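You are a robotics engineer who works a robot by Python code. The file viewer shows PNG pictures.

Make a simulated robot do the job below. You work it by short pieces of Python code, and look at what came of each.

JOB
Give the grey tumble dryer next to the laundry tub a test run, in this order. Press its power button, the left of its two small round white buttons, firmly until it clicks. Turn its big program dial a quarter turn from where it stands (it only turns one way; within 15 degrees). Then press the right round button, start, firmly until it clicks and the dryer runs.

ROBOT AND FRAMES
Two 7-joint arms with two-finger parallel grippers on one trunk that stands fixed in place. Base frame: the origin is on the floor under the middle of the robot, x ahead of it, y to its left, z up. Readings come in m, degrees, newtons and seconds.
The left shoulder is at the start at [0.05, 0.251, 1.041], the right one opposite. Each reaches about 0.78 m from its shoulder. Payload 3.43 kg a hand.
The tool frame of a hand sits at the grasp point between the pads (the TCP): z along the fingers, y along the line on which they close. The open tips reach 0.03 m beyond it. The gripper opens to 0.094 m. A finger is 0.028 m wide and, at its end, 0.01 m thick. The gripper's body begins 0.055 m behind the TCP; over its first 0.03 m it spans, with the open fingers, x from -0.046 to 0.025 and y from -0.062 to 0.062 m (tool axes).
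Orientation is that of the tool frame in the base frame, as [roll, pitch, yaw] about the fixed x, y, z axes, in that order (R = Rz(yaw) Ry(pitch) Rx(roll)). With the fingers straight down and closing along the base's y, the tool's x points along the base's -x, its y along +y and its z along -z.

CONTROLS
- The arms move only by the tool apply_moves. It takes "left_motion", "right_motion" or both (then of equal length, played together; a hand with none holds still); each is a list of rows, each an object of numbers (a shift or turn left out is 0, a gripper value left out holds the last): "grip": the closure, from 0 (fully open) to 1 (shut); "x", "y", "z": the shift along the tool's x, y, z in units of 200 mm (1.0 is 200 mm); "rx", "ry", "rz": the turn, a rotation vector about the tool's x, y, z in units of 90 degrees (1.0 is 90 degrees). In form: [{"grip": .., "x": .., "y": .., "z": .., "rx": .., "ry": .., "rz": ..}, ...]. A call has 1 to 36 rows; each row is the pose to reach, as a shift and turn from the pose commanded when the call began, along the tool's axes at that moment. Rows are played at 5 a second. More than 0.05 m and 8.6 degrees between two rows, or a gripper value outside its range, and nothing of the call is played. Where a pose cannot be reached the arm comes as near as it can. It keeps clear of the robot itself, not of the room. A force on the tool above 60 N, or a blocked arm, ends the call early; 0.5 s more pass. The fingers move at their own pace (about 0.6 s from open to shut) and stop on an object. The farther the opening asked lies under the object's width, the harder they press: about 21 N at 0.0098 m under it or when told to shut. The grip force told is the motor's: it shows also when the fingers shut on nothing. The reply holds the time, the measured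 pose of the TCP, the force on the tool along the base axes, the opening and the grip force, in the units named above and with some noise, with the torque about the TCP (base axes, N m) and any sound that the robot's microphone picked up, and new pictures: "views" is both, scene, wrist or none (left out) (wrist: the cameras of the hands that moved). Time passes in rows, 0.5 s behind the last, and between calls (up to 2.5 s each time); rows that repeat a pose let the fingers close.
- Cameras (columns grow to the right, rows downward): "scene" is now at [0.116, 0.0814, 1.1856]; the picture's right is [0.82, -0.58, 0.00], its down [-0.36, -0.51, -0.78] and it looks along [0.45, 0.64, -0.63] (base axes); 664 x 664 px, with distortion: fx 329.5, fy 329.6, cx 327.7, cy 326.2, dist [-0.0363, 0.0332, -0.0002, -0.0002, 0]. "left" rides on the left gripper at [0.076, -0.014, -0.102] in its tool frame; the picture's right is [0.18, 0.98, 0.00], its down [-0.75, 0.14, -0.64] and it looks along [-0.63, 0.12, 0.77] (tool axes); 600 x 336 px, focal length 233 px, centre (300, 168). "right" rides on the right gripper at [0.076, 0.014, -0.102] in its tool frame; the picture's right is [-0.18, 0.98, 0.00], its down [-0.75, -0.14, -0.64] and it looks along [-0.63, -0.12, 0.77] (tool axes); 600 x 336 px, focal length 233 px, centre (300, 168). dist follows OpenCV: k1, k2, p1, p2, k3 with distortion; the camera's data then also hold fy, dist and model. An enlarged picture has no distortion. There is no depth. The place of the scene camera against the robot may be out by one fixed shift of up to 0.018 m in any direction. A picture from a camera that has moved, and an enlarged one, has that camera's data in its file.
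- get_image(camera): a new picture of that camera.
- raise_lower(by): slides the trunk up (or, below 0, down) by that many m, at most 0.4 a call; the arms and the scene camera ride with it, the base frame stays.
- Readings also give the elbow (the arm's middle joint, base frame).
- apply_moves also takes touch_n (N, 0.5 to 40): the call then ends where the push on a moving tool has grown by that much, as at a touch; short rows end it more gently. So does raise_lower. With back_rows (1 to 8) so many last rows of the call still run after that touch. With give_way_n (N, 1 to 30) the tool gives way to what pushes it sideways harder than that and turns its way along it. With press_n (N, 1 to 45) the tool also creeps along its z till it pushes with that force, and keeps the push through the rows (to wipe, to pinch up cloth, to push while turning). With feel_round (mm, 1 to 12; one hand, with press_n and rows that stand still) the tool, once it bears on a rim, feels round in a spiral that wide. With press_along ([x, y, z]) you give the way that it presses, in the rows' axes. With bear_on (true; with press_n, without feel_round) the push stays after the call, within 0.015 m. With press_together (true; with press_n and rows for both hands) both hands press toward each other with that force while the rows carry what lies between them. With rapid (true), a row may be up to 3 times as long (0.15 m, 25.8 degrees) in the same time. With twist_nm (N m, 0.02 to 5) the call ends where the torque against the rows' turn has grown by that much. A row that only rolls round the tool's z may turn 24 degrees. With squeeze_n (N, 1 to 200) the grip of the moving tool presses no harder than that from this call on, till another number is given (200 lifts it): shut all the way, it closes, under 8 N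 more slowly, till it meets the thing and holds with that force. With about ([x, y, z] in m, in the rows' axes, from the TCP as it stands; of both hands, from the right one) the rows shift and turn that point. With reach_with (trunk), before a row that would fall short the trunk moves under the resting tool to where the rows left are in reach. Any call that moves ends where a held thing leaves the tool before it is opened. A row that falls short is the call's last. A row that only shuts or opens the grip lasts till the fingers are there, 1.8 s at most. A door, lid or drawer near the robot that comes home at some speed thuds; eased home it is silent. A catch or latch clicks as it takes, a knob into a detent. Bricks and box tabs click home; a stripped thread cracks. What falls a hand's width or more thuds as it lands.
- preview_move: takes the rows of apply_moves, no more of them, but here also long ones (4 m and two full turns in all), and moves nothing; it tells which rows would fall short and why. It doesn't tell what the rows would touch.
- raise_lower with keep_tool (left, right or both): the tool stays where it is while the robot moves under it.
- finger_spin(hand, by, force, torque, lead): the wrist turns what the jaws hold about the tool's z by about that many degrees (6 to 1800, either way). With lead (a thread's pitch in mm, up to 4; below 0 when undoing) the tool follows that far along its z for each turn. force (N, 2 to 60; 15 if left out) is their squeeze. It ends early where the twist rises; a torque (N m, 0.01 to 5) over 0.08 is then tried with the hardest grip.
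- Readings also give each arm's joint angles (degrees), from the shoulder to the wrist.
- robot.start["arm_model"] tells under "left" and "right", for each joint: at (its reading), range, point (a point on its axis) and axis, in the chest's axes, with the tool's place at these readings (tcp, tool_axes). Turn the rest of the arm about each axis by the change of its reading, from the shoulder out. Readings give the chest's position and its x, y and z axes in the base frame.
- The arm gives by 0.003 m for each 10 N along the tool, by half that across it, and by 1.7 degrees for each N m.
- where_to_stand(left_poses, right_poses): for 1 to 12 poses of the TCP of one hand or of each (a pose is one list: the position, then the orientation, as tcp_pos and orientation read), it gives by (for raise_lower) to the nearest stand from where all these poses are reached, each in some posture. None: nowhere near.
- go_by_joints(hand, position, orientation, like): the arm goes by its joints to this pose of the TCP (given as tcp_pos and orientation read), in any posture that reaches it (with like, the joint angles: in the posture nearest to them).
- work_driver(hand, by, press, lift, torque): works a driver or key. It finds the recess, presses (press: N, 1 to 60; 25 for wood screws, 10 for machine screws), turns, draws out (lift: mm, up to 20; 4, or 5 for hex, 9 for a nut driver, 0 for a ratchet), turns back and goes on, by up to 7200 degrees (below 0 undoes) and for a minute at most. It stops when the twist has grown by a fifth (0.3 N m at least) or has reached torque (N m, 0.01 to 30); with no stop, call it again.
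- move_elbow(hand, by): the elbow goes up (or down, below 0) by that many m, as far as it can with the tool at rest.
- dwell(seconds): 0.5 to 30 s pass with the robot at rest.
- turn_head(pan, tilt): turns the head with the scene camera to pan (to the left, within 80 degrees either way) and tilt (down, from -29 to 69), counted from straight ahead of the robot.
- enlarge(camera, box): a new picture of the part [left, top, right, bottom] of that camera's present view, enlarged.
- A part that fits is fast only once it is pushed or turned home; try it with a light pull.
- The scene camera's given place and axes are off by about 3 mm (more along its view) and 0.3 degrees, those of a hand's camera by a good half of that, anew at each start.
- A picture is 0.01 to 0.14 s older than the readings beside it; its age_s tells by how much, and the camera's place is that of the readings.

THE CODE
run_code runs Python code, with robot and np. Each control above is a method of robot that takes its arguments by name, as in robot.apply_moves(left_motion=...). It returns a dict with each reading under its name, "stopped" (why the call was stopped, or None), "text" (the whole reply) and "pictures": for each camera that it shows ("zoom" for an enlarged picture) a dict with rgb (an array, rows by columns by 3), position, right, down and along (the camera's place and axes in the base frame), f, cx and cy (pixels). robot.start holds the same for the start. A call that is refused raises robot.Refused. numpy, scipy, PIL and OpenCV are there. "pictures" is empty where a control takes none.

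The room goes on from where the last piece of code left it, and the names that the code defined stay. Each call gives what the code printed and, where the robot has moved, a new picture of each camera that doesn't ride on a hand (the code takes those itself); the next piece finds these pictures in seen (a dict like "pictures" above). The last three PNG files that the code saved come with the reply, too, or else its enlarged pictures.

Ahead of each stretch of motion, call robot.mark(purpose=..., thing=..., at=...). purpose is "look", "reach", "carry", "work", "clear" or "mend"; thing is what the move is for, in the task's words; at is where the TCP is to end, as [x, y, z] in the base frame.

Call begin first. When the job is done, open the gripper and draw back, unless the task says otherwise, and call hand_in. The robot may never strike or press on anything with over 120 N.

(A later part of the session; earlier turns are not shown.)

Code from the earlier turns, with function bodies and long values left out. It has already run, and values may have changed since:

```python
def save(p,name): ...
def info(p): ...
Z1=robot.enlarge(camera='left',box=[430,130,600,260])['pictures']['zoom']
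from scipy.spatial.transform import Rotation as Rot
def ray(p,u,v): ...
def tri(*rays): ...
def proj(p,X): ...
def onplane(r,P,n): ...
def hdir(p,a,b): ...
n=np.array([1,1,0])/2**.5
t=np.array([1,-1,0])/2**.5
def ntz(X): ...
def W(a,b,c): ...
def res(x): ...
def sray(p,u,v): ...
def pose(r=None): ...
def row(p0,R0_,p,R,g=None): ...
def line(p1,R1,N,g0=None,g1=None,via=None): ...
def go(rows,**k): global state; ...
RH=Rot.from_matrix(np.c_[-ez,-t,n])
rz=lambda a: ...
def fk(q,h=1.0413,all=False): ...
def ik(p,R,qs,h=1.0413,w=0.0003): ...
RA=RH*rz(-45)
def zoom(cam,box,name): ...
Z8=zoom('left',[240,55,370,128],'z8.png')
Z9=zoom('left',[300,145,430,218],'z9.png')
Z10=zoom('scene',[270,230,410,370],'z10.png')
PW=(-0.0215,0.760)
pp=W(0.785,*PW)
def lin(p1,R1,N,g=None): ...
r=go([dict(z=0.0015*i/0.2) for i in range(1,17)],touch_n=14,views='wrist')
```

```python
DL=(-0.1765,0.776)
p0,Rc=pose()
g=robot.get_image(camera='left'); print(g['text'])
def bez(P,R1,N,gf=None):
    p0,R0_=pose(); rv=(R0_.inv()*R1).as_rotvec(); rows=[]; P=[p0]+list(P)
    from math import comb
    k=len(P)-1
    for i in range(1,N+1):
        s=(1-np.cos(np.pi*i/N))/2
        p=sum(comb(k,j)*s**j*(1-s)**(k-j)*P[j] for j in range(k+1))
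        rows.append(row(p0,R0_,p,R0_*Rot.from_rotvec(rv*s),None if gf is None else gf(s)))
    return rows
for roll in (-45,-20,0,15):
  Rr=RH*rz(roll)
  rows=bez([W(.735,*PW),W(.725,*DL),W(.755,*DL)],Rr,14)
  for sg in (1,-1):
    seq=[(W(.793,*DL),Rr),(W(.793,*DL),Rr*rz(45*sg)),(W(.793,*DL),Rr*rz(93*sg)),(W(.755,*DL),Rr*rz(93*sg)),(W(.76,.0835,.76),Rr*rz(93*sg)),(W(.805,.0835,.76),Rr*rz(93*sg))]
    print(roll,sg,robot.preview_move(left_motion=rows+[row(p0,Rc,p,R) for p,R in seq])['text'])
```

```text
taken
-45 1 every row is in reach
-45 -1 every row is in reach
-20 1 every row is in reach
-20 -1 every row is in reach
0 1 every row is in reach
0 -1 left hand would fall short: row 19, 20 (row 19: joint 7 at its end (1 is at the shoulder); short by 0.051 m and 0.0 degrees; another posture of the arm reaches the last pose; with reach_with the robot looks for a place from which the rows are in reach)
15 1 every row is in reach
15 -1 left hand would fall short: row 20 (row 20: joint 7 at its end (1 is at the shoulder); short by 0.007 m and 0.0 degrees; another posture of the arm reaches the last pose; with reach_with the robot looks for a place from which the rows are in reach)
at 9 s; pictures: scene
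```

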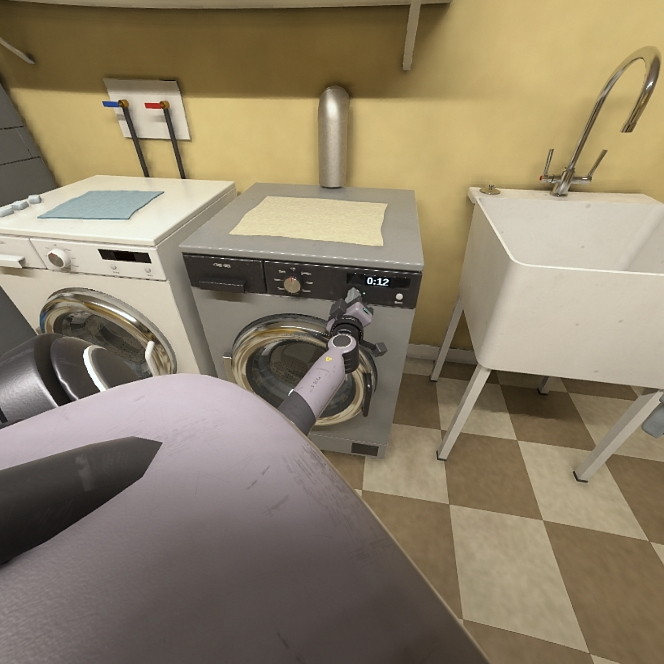

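```python
robot.mark(purpose='reach',thing='program dial',at=W(.76,*DL).tolist())
rows=bez([W(.74,*PW),W(.73,*DL),W(.76,*DL)],RA,12,gf=lambda s:1-0.8*np.clip((s-0.15)/0.55,0,1))
r=go(rows,views='wrist'); L4=r['pictures']['left']; save(L4,'l4.png')
Z12=zoom('left',[210,45,410,157],'z12.png')
Z13=zoom('scene',[235,235,345,345],'z13.png')
```

```text
time_s: 11.8
left_tcp_pos: [0.4126, 0.6622, 0.7758]
left_orientation: [-89.7, 45.0, -44.8]
left_wrist_force: [-0.2, -0.2, 0.1]
left_moment: [-0.01, 0.01, 0.02]
left_finger_gap: 0.0746
left_finger_force: 0.1
left_joint angles: [-7.0, 22.4, 32.6, 89.0, -50.0, -15.2, 117.0]
left_elbow: [0.0342, 0.3769, 0.7718]
left joints allow a turn about the tool's z of: [350.0, -270.0]
trunk travel left (down, up): [-0.256, 0.175]
chest position: [-0.0004, 0.0001, 1.0412]
chest axes: [[1.0, 0.0, -0.0001], [0.0, 1.0, 0.0], [0.0001, 0.0, 1.0]]
head pan, tilt: [54.7, 38.9]
ntz [ 0.76   -0.1765  0.7758] F [-0.2828 -0.      0.1   ] M [ 0.     -0.0141  0.02  ]
at 12 s; pictures: scene, l4.png, z12.png, z13.png
```

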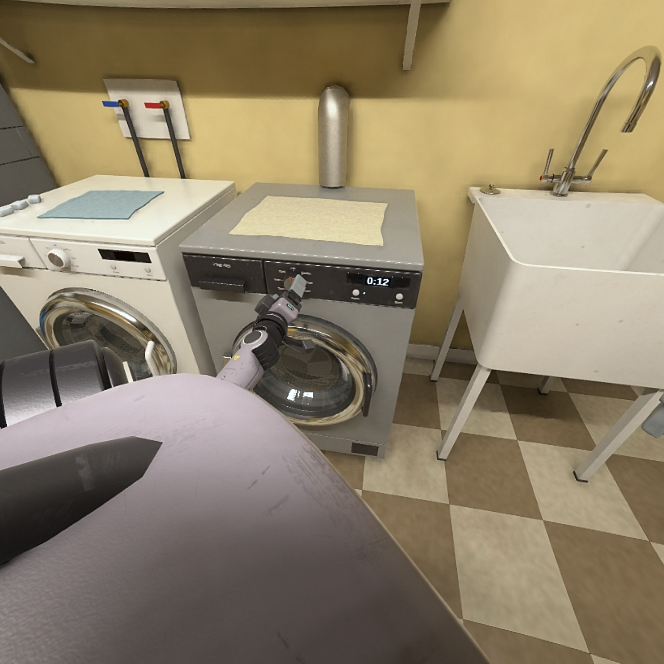

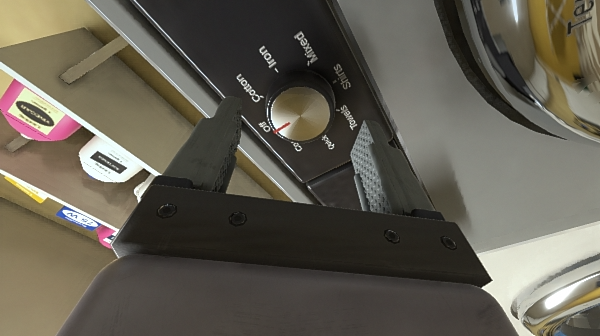

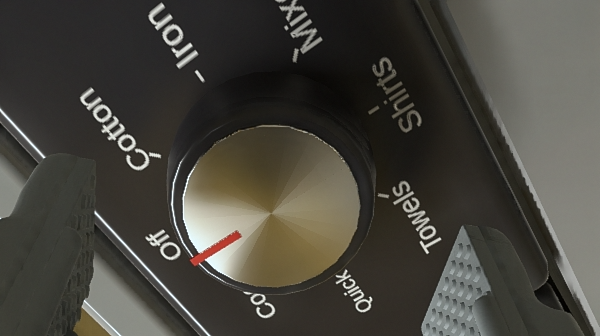

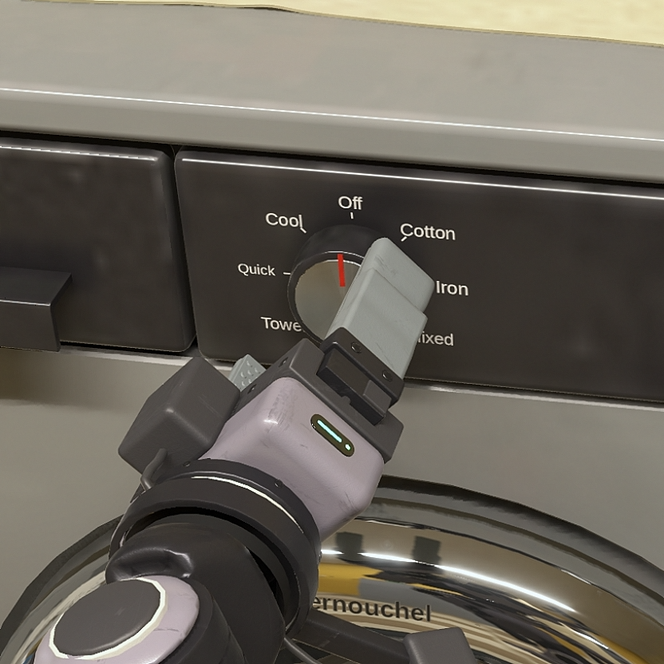

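```python
X,e=tri(ray(Z12,272,214),ray(Z9,275,224),ray(Z1,329,144),sray(Z10,103.5,262)); print(ntz(X),e)
X2,e=tri(ray(Z12,175,35),ray(Z9,198,87),ray(Z1,260,188),sray(Z10,189,250)); print('iron',ntz(X2),e)
for d in (.805,.807,.809): print(ntz(onplane(ray(Z12,272,214),d*n,n)), ntz(onplane(ray(Z12,193,262),d*n,n)))
for uv in [(199,76),(296,56),(374,110),(384,195),(155,155)]: print(ntz(onplane(ray(Z12,*uv),.828*n,n)))
```

```text
[ 0.8073 -0.1757  0.7766] [0.0010204390021347318, 0.0018836031243966633, 0.00038526162181820876, 0.0006539988643434088]
iron [ 0.8271 -0.1352  0.776 ] [0.0008990899456492673, 0.0020277868055351136, 0.0007289549148246589, 0.0006455469166082878]
[ 0.805  -0.174   0.7766] [ 0.805  -0.1738  0.7998]
[ 0.807  -0.1749  0.7772] [ 0.807  -0.1747  0.8007]
[ 0.809  -0.1757  0.7778] [ 0.809  -0.1755  0.8016]
[ 0.828  -0.1446  0.7774]
[ 0.828  -0.1538  0.7561]
[ 0.828  -0.1749  0.7472]
[ 0.828  -0.196   0.7559]
[ 0.828  -0.1536  0.7986]
at 12 s; pictures: none, as the robot has not moved
```

```python
DL=(-0.1753,0.7768)
pg=W(.7935,*DL)
robot.mark(purpose='reach',thing='program dial',at=pg.tolist())
rows=line(pg,RA,5)
rows+= [dict(rows[-1],grip=0.65)]
r=go(rows,views='wrist'); save(r['pictures']['left'],'l5.png')
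Z14=zoom('left',[200,60,420,184],'z14.png')
```

```text
time_s: 14.3
left_tcp_pos: [0.4364, 0.6846, 0.7767]
left_orientation: [-90.2, 44.9, -45.1]
left_wrist_force: [-1.0, 1.7, 0.0]
left_moment: [-0.01, -0.01, 0.03]
left_finger_gap: 0.0514
left_finger_force: 20.7
left_joint angles: [-1.3, 26.3, 30.7, 80.8, -52.0, -13.9, 119.8]
left_elbow: [0.0608, 0.3929, 0.7793]
left joints allow a turn about the tool's z of: [350.0, -270.0]
trunk travel left (down, up): [-0.256, 0.175]
chest position: [-0.0004, 0.0003, 1.0412]
chest axes: [[1.0, 0.0, 0.0], [0.0, 1.0, -0.0003], [0.0, 0.0003, 1.0]]
head pan, tilt: [54.7, 38.9]
ntz [ 0.7927 -0.1755  0.7767] F [ 0.495  -1.9092  0.    ] M [-0.0141  0.      0.03  ]
at 14 s; pictures: scene, l5.png, z14.png
```

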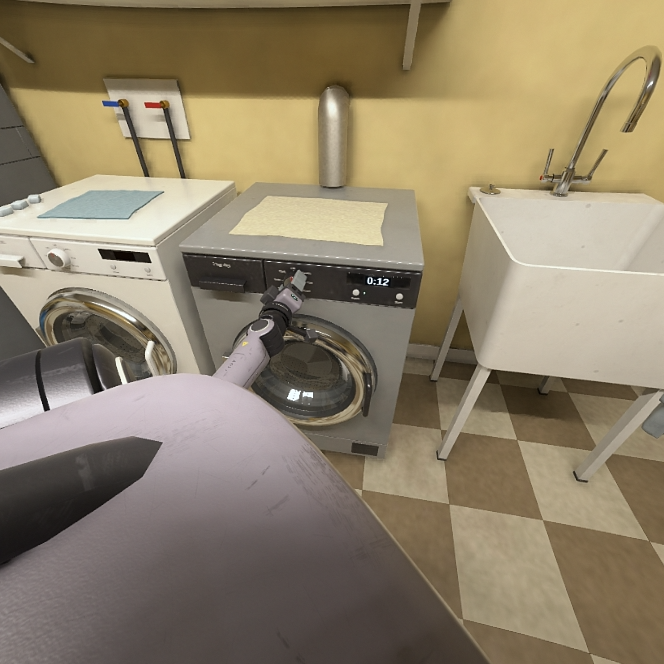

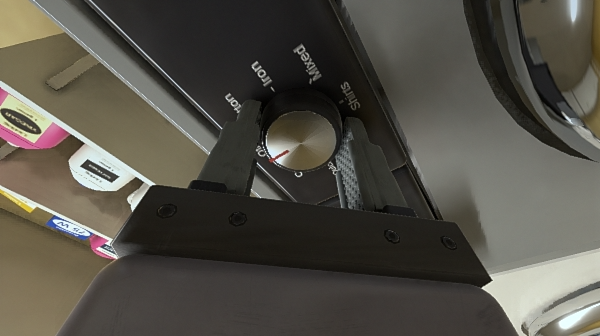

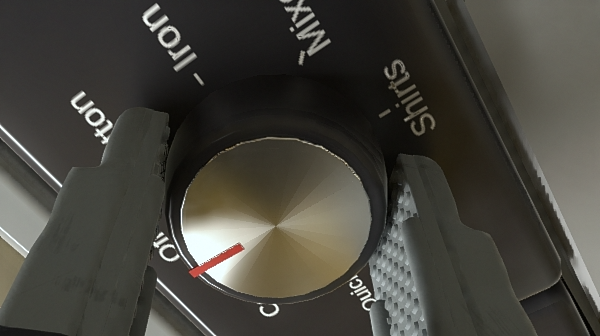

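```python
robot.mark(purpose='work',thing='program dial',at=pg.tolist())
angs=[1.5,3.5,6,9,12,16,21,27,34,42,50,58,66,73,79,84,88,90]
r=go([dict(rz=a/90) for a in angs],twist_nm=0.4,views='wrist'); save(r['pictures']['left'],'l6.png')
Z15=zoom('left',[200,60,420,184],'z15.png')
Z16=zoom('scene',[270,230,410,370],'z16.png')
print((RA.inv()*pose()[1]).as_rotvec(degrees=True))
```

```text
time_s: 18.3
left_tcp_pos: [0.4386, 0.6838, 0.7766]
left_orientation: [89.8, 44.9, 135.0]
left_wrist_force: [3.1, -1.0, 1.2]
left_moment: [0.15, -0.13, 0.01]
left_finger_gap: 0.0514
left_finger_force: 21.3
left_joint angles: [-10.7, 48.2, 7.6, 80.6, -57.0, -34.6, 65.0]
left_elbow: [0.0317, 0.475, 0.8435]
left joints allow a turn about the tool's z of: [260.0, -360.0]
trunk travel left (down, up): [-0.256, 0.175]
chest position: [-0.0002, 0.0001, 1.041]
chest axes: [[1.0, 0.0, -0.0003], [0.0, 1.0, 0.0], [0.0003, 0.0, 1.0]]
head pan, tilt: [54.7, 38.9]
heard: click, click
ntz [ 0.7937 -0.1734  0.7766] F [1.4849 2.8991 1.2   ] M [0.0141 0.198  0.01  ]
[-0.157  -0.1573 90.0999]
at 18 s; pictures: scene, l6.png, z15.png, z16.png
```

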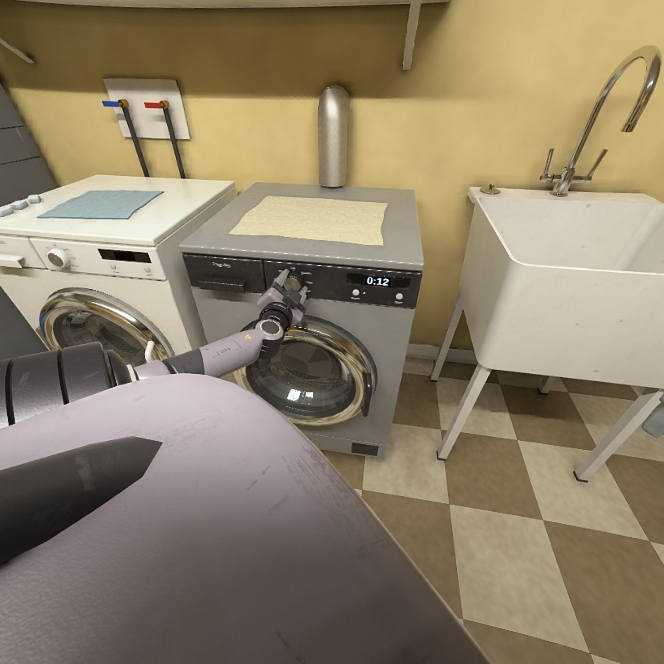

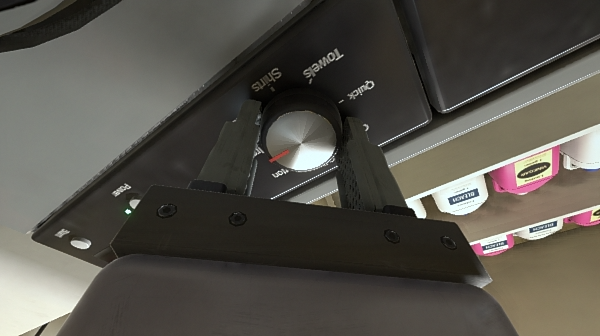

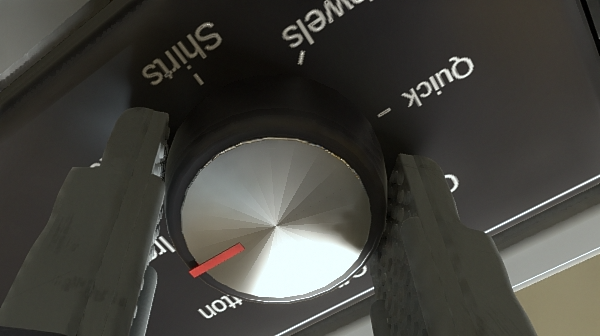

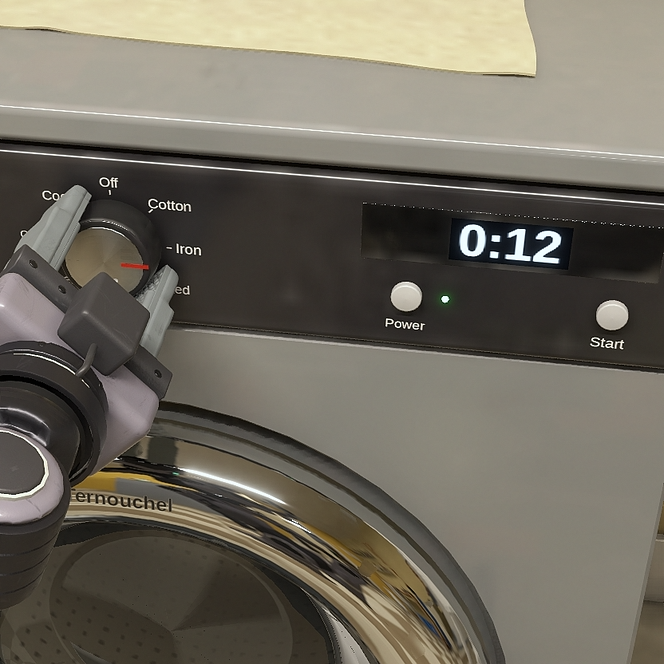

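```python
L6=r['pictures']['left']
X,e=tri(ray(L6,79.5,244),sray(Z10,612,318)); print('start',ntz(X),e)
ST=(0.0835,0.7605)
RB=RH*rz(45)
robot.mark(purpose='clear',thing='program dial',at=W(.765,*DL).tolist())
r=go([dict(grip=0.25)]+[dict(z=-d/0.2,grip=0.25) for d in (0.006,0.017,0.028)])
ps=W(.783,*ST)
robot.mark(purpose='reach',thing='start button',at=ps.tolist())
rows=bez([W(.745,-.10,.772),W(.72,*ST),ps],RB,14,gf=lambda s:0.25+0.75*np.clip((s-0.1)/0.5,0,1))
pv=robot.preview_move(left_motion=rows)['text']; print(pv)
assert 'every row' in pv
r=go(rows,views='wrist'); save(r['pictures']['left'],'l7.png')
Z17=zoom('scene',[270,220,430,380],'z17.png')
```

```text
start [0.8235 0.0836 0.7605] [0.0007562886842958489, 0.0007562886842958312]
time_s: 19.9
left_tcp_pos: [0.417, 0.6637, 0.7763]
left_orientation: [90.2, 45.5, 135.4]
left_wrist_force: [-0.1, -0.5, 0.2]
left_moment: [0.05, 0.01, 0.0]
left_finger_gap: 0.0703
left_finger_force: 0.0
left_joint angles: [-17.5, 48.1, 9.5, 87.9, -54.7, -38.6, 64.2]
left_elbow: [0.0091, 0.475, 0.8457]
left joints allow a turn about the tool's z of: [260.0, -360.0]
trunk travel left (down, up): [-0.256, 0.175]
chest position: [-0.0004, 0.0001, 1.0417]
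chest axes: [[1.0, 0.0, 0.0], [0.0, 1.0, 0.0], [0.0, 0.0, 1.0]]
head pan, tilt: [54.7, 38.9]
ntz [ 0.7642 -0.1744  0.7763] F [-0.4243  0.2828  0.2   ] M [0.0424 0.0283 0.    ]
every row is in reach
time_s: 23.1
left_tcp_pos: [0.6115, 0.4958, 0.7602]
left_orientation: [90.0, 45.0, 134.8]
left_wrist_force: [-0.5, -0.3, 0.9]
left_moment: [-0.03, 0.05, 0.04]
left_finger_gap: 0.0001
left_finger_force: 14.9
left_joint angles: [27.2, 23.7, -17.2, 61.7, -66.4, -48.0, 52.2]
left_elbow: [0.1949, 0.3647, 0.8054]
left joints allow a turn about the tool's z of: [240.0, -120.0]
trunk travel left (down, up): [-0.256, 0.175]
chest position: [-0.0004, 0.0001, 1.0409]
chest axes: [[1.0, 0.0, 0.0], [0.0, 1.0, 0.0], [0.0, 0.0, 1.0]]
head pan, tilt: [54.7, 38.9]
ntz [0.783  0.0818 0.7602] F [-0.5657 -0.1414  0.9   ] M [ 0.0141 -0.0566  0.04  ]
at 23 s; pictures: scene, l7.png, z17.png
```

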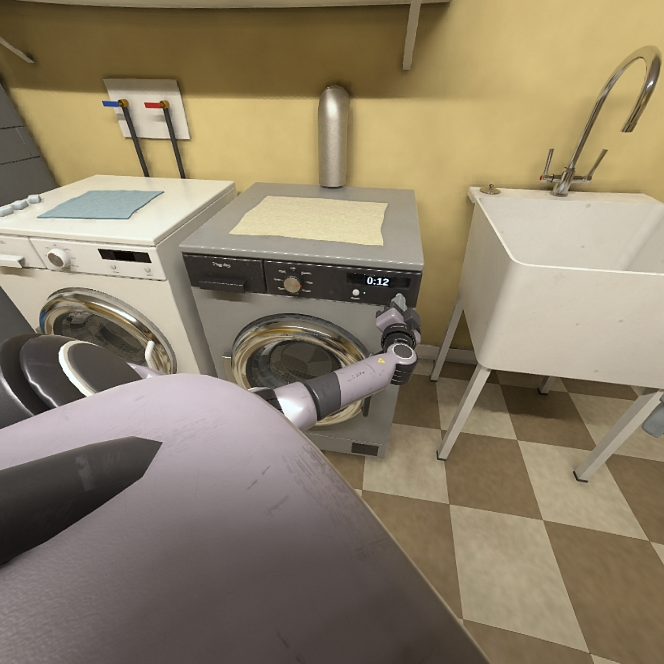

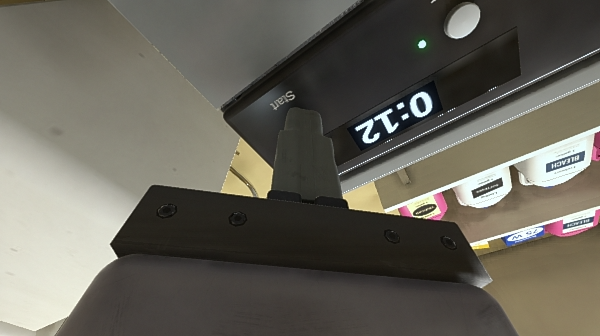

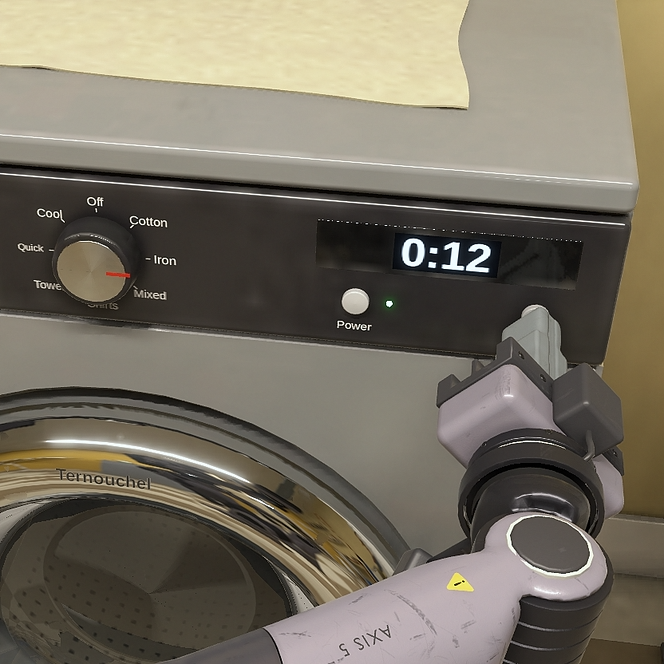

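```python
robot.mark(purpose='work',thing='start button',at=W(0.798,*ST).tolist())
p0,Rc=pose()
ds=[0.003,0.006]+[0.006+0.0015*i for i in range(1,15)]
r=go([row(p0,Rc,p0+n*d+t*0.001,Rc) for d in ds],touch_n=14,views='wrist'); save(r['pictures']['left'],'l8.png')
Z18=zoom('scene',[220,220,440,440],'z18.png')
```

```text
time_s: 25.6
left_tcp_pos: [0.6213, 0.502, 0.7589]
left_orientation: [90.0, 44.9, 135.1]
left_wrist_force: [-1.8, -0.2, 0.7]
left_moment: [0.01, 0.0, -0.01]
left_finger_gap: 0.0001
left_finger_force: 15.6
left_joint angles: [29.7, 23.4, -17.7, 57.6, -67.5, -46.7, 54.2]
left_elbow: [0.2022, 0.3648, 0.8104]
left joints allow a turn about the tool's z of: [240.0, -120.0]
trunk travel left (down, up): [-0.256, 0.175]
chest position: [-0.0006, 0.0, 1.0409]
chest axes: [[1.0, 0.0, 0.0002], [0.0, 1.0, 0.0001], [-0.0002, -0.0001, 1.0]]
head pan, tilt: [54.7, 38.9]
heard: click
stopped in row 10 (left hand): the force on the tool changed by as much as was asked; the commanded pose now lies on the row's line, as far along as the tool got
ntz [0.7943 0.0844 0.7589] F [-1.4142 -1.1314  0.7   ] M [ 0.0071  0.0071 -0.01  ]
at 26 s; pictures: scene, l8.png, z18.png
```

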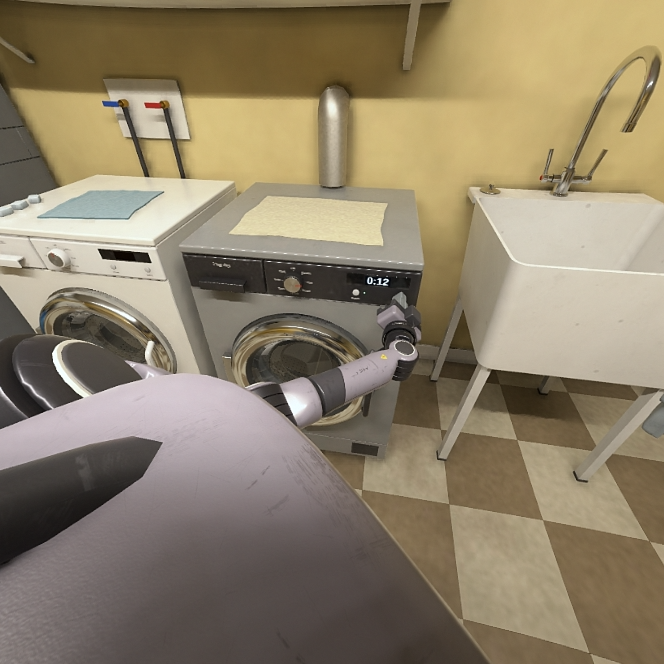

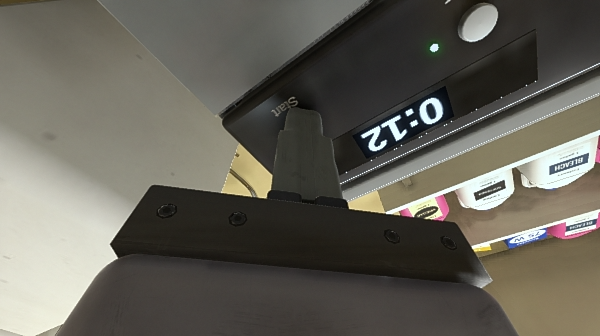

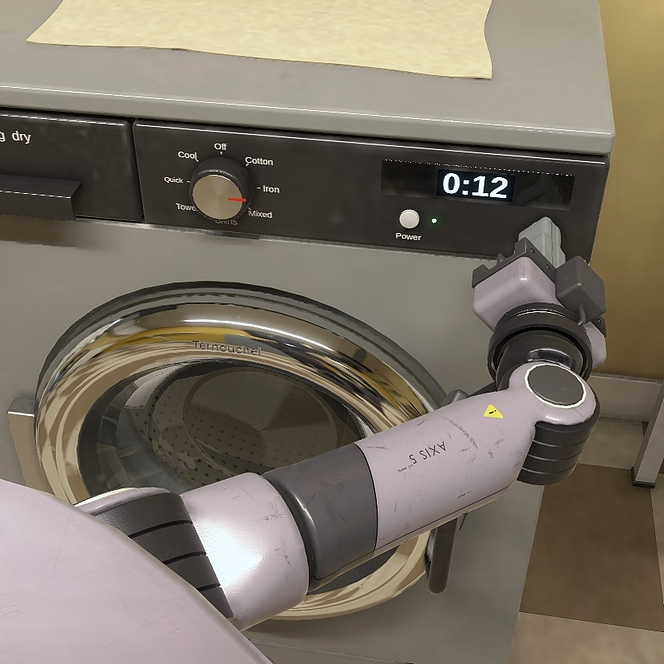

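```python
pe=W(.67,0.07,0.775)
robot.mark(purpose='clear',thing='start button',at=pe.tolist())
rows=bez([W(.74,*ST),pe],RB,9,gf=lambda s:1-np.clip((s-0.2)/0.7,0,1))
pv=robot.preview_move(left_motion=rows)['text']; print(pv)
assert 'every row' in pv
r=go(rows,views='wrist'); save(r['pictures']['left'],'l9.png')
Z19=zoom('scene',[270,220,430,380],'z19.png')
Z20=zoom('scene',[240,310,360,430],'z20.png')
```

```text
every row is in reach
time_s: 28.1
left_tcp_pos: [0.522, 0.4255, 0.7772]
left_orientation: [89.7, 44.7, 134.4]
left_wrist_force: [-1.3, 0.0, 0.8]
left_moment: [0.01, 0.02, -0.02]
left_finger_gap: 0.0923
left_finger_force: 0.1
left_joint angles: [8.2, 22.7, -15.3, 93.2, -63.3, -60.2, 39.1]
left_elbow: [0.1086, 0.3614, 0.77]
left joints allow a turn about the tool's z of: [240.0, -140.0]
trunk travel left (down, up): [-0.256, 0.175]
chest position: [-0.0004, 0.0001, 1.0409]
chest axes: [[1.0, 0.0, 0.0], [0.0, 1.0, 0.0], [0.0, 0.0, 1.0]]
head pan, tilt: [54.7, 38.9]
ntz [0.67   0.0682 0.7772] F [-0.9192 -0.9192  0.8   ] M [ 0.0212 -0.0071 -0.02  ]
at 29 s; pictures: scene, l9.png, z19.png, z20.png
```

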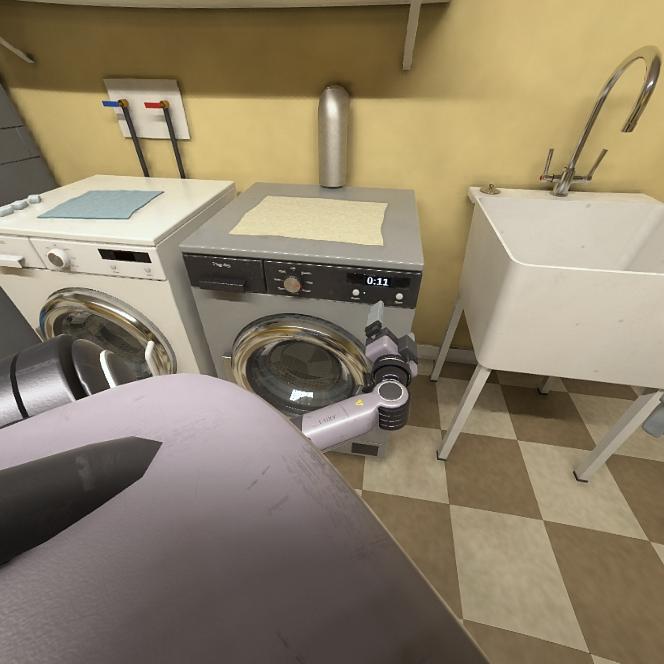

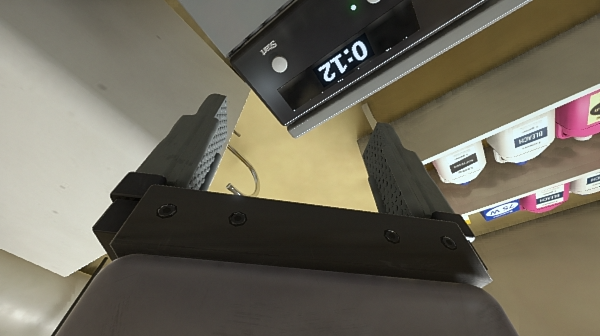

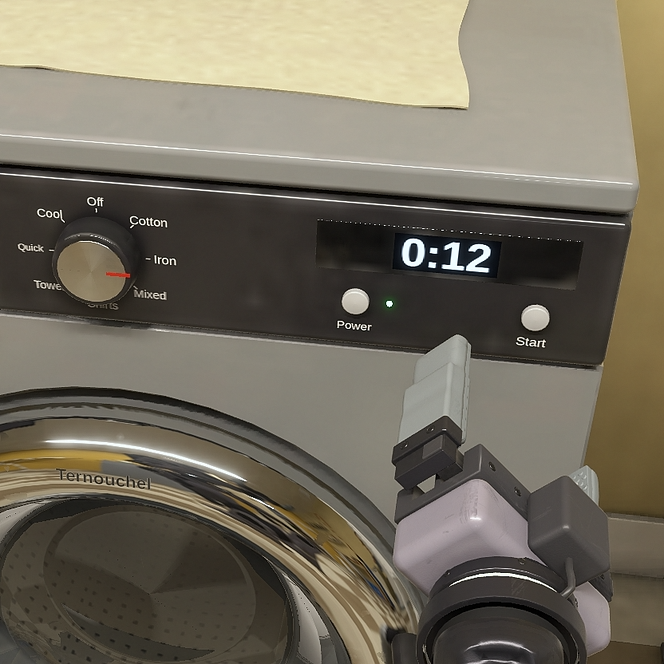

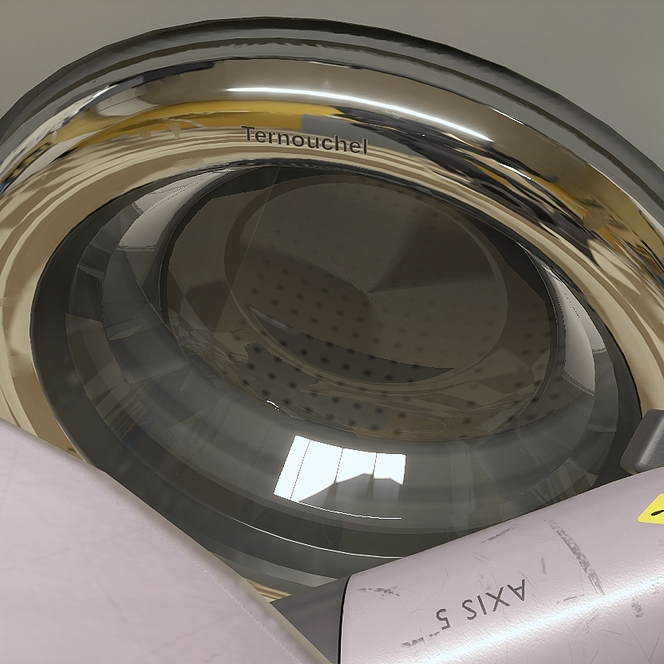

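```python
Z21=zoom('scene',[270,230,410,370],'z21.png')
def ang(p):
    a=p['rgb'].astype(int); m=(a[...,0]>170)&(a[...,1]<90)&(a[...,2]<80); m[:200]=0; m[320:]=0; m[:,200:]=0
    v,u=np.nonzero(m); P=np.array([ntz(onplane(sray(p,x,y),.807*n,n))[1:] for x,y in zip(u,v)])
    d=np.linalg.svd(P-P.mean(0))[2][0]; c=ntz(onplane(sray(p,103.5,262),.807*n,n))[1:]
    d*=np.sign(d@(P.mean(0)-c)); return np.degrees(np.arctan2(d[0],d[1]))
print(ang(Z10),ang(Z21))
```

```text
1.0598812920396417 91.22392546892014
at 31 s; pictures: z21.png
```

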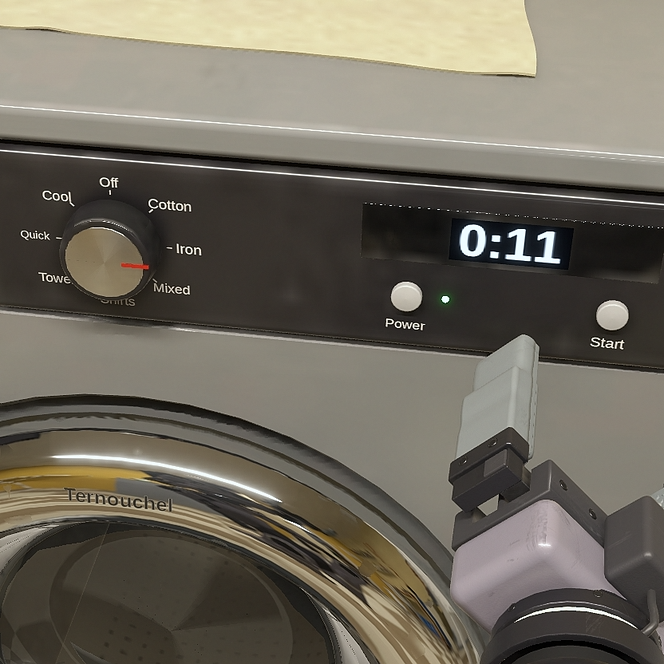

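```python
ims=[]
for i in range(3):
    a=robot.enlarge(camera='scene',box=[240,250,420,430])['pictures']['zoom']; save(a,f'w{i}.png')
    if i<2:
        d=robot.dwell(seconds=1.5); print(d['time_s'],[l for l in d['text'].split('\n') if 'heard' in l])
```

```text
34.4 []
36.2 []
at 36 s; pictures: scene, w0.png, w1.png, w2.png
```

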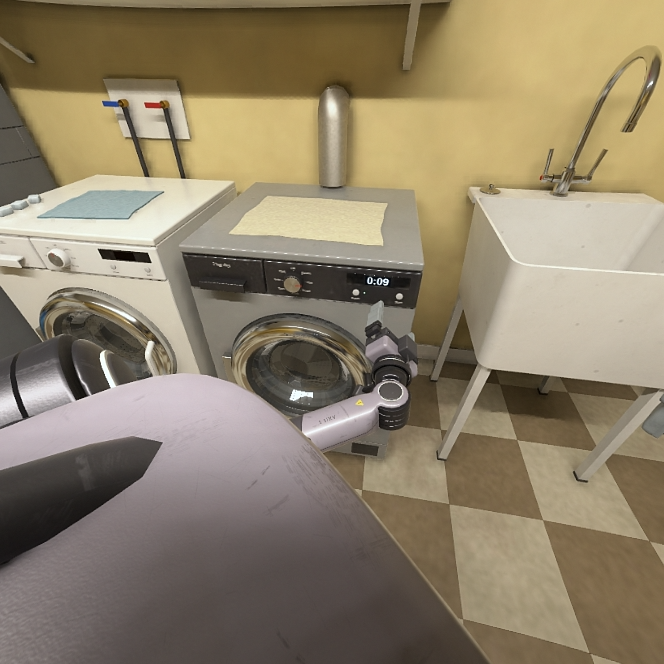

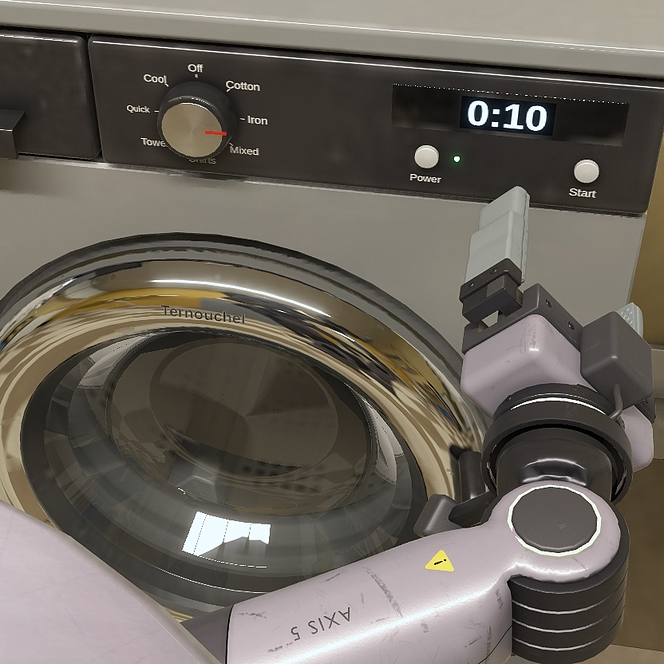

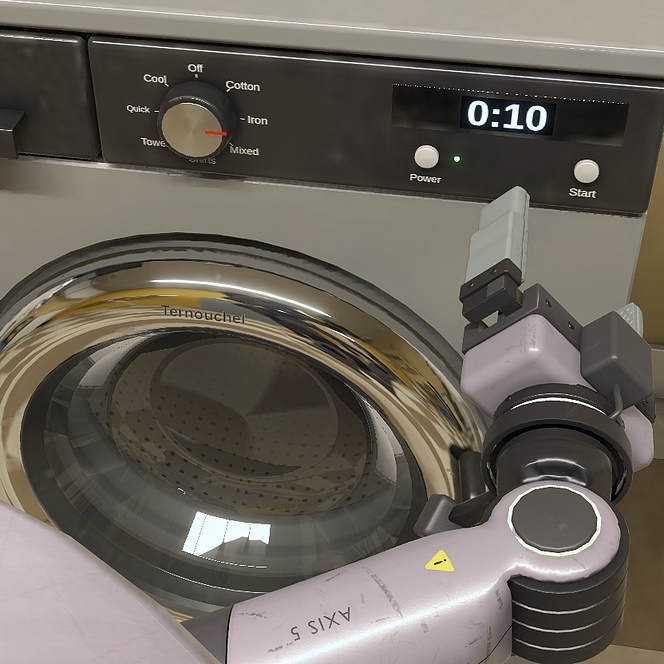

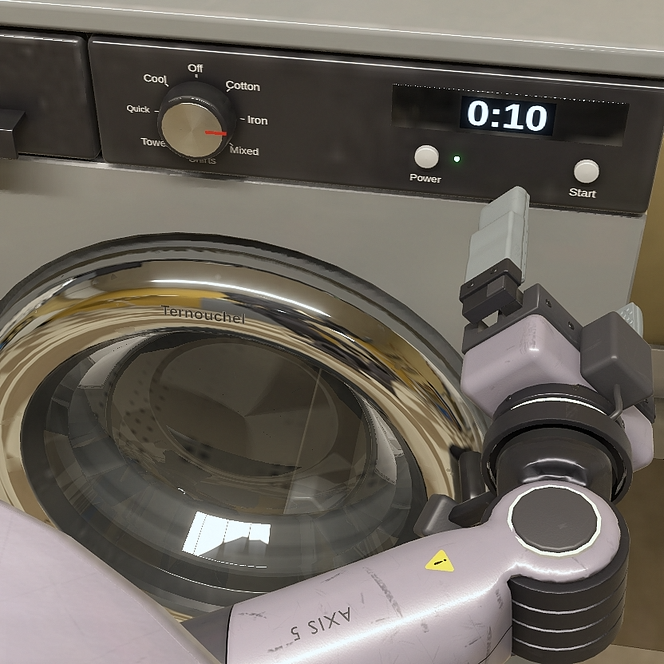

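Request:
hand_in()

```text
Handed in.
```

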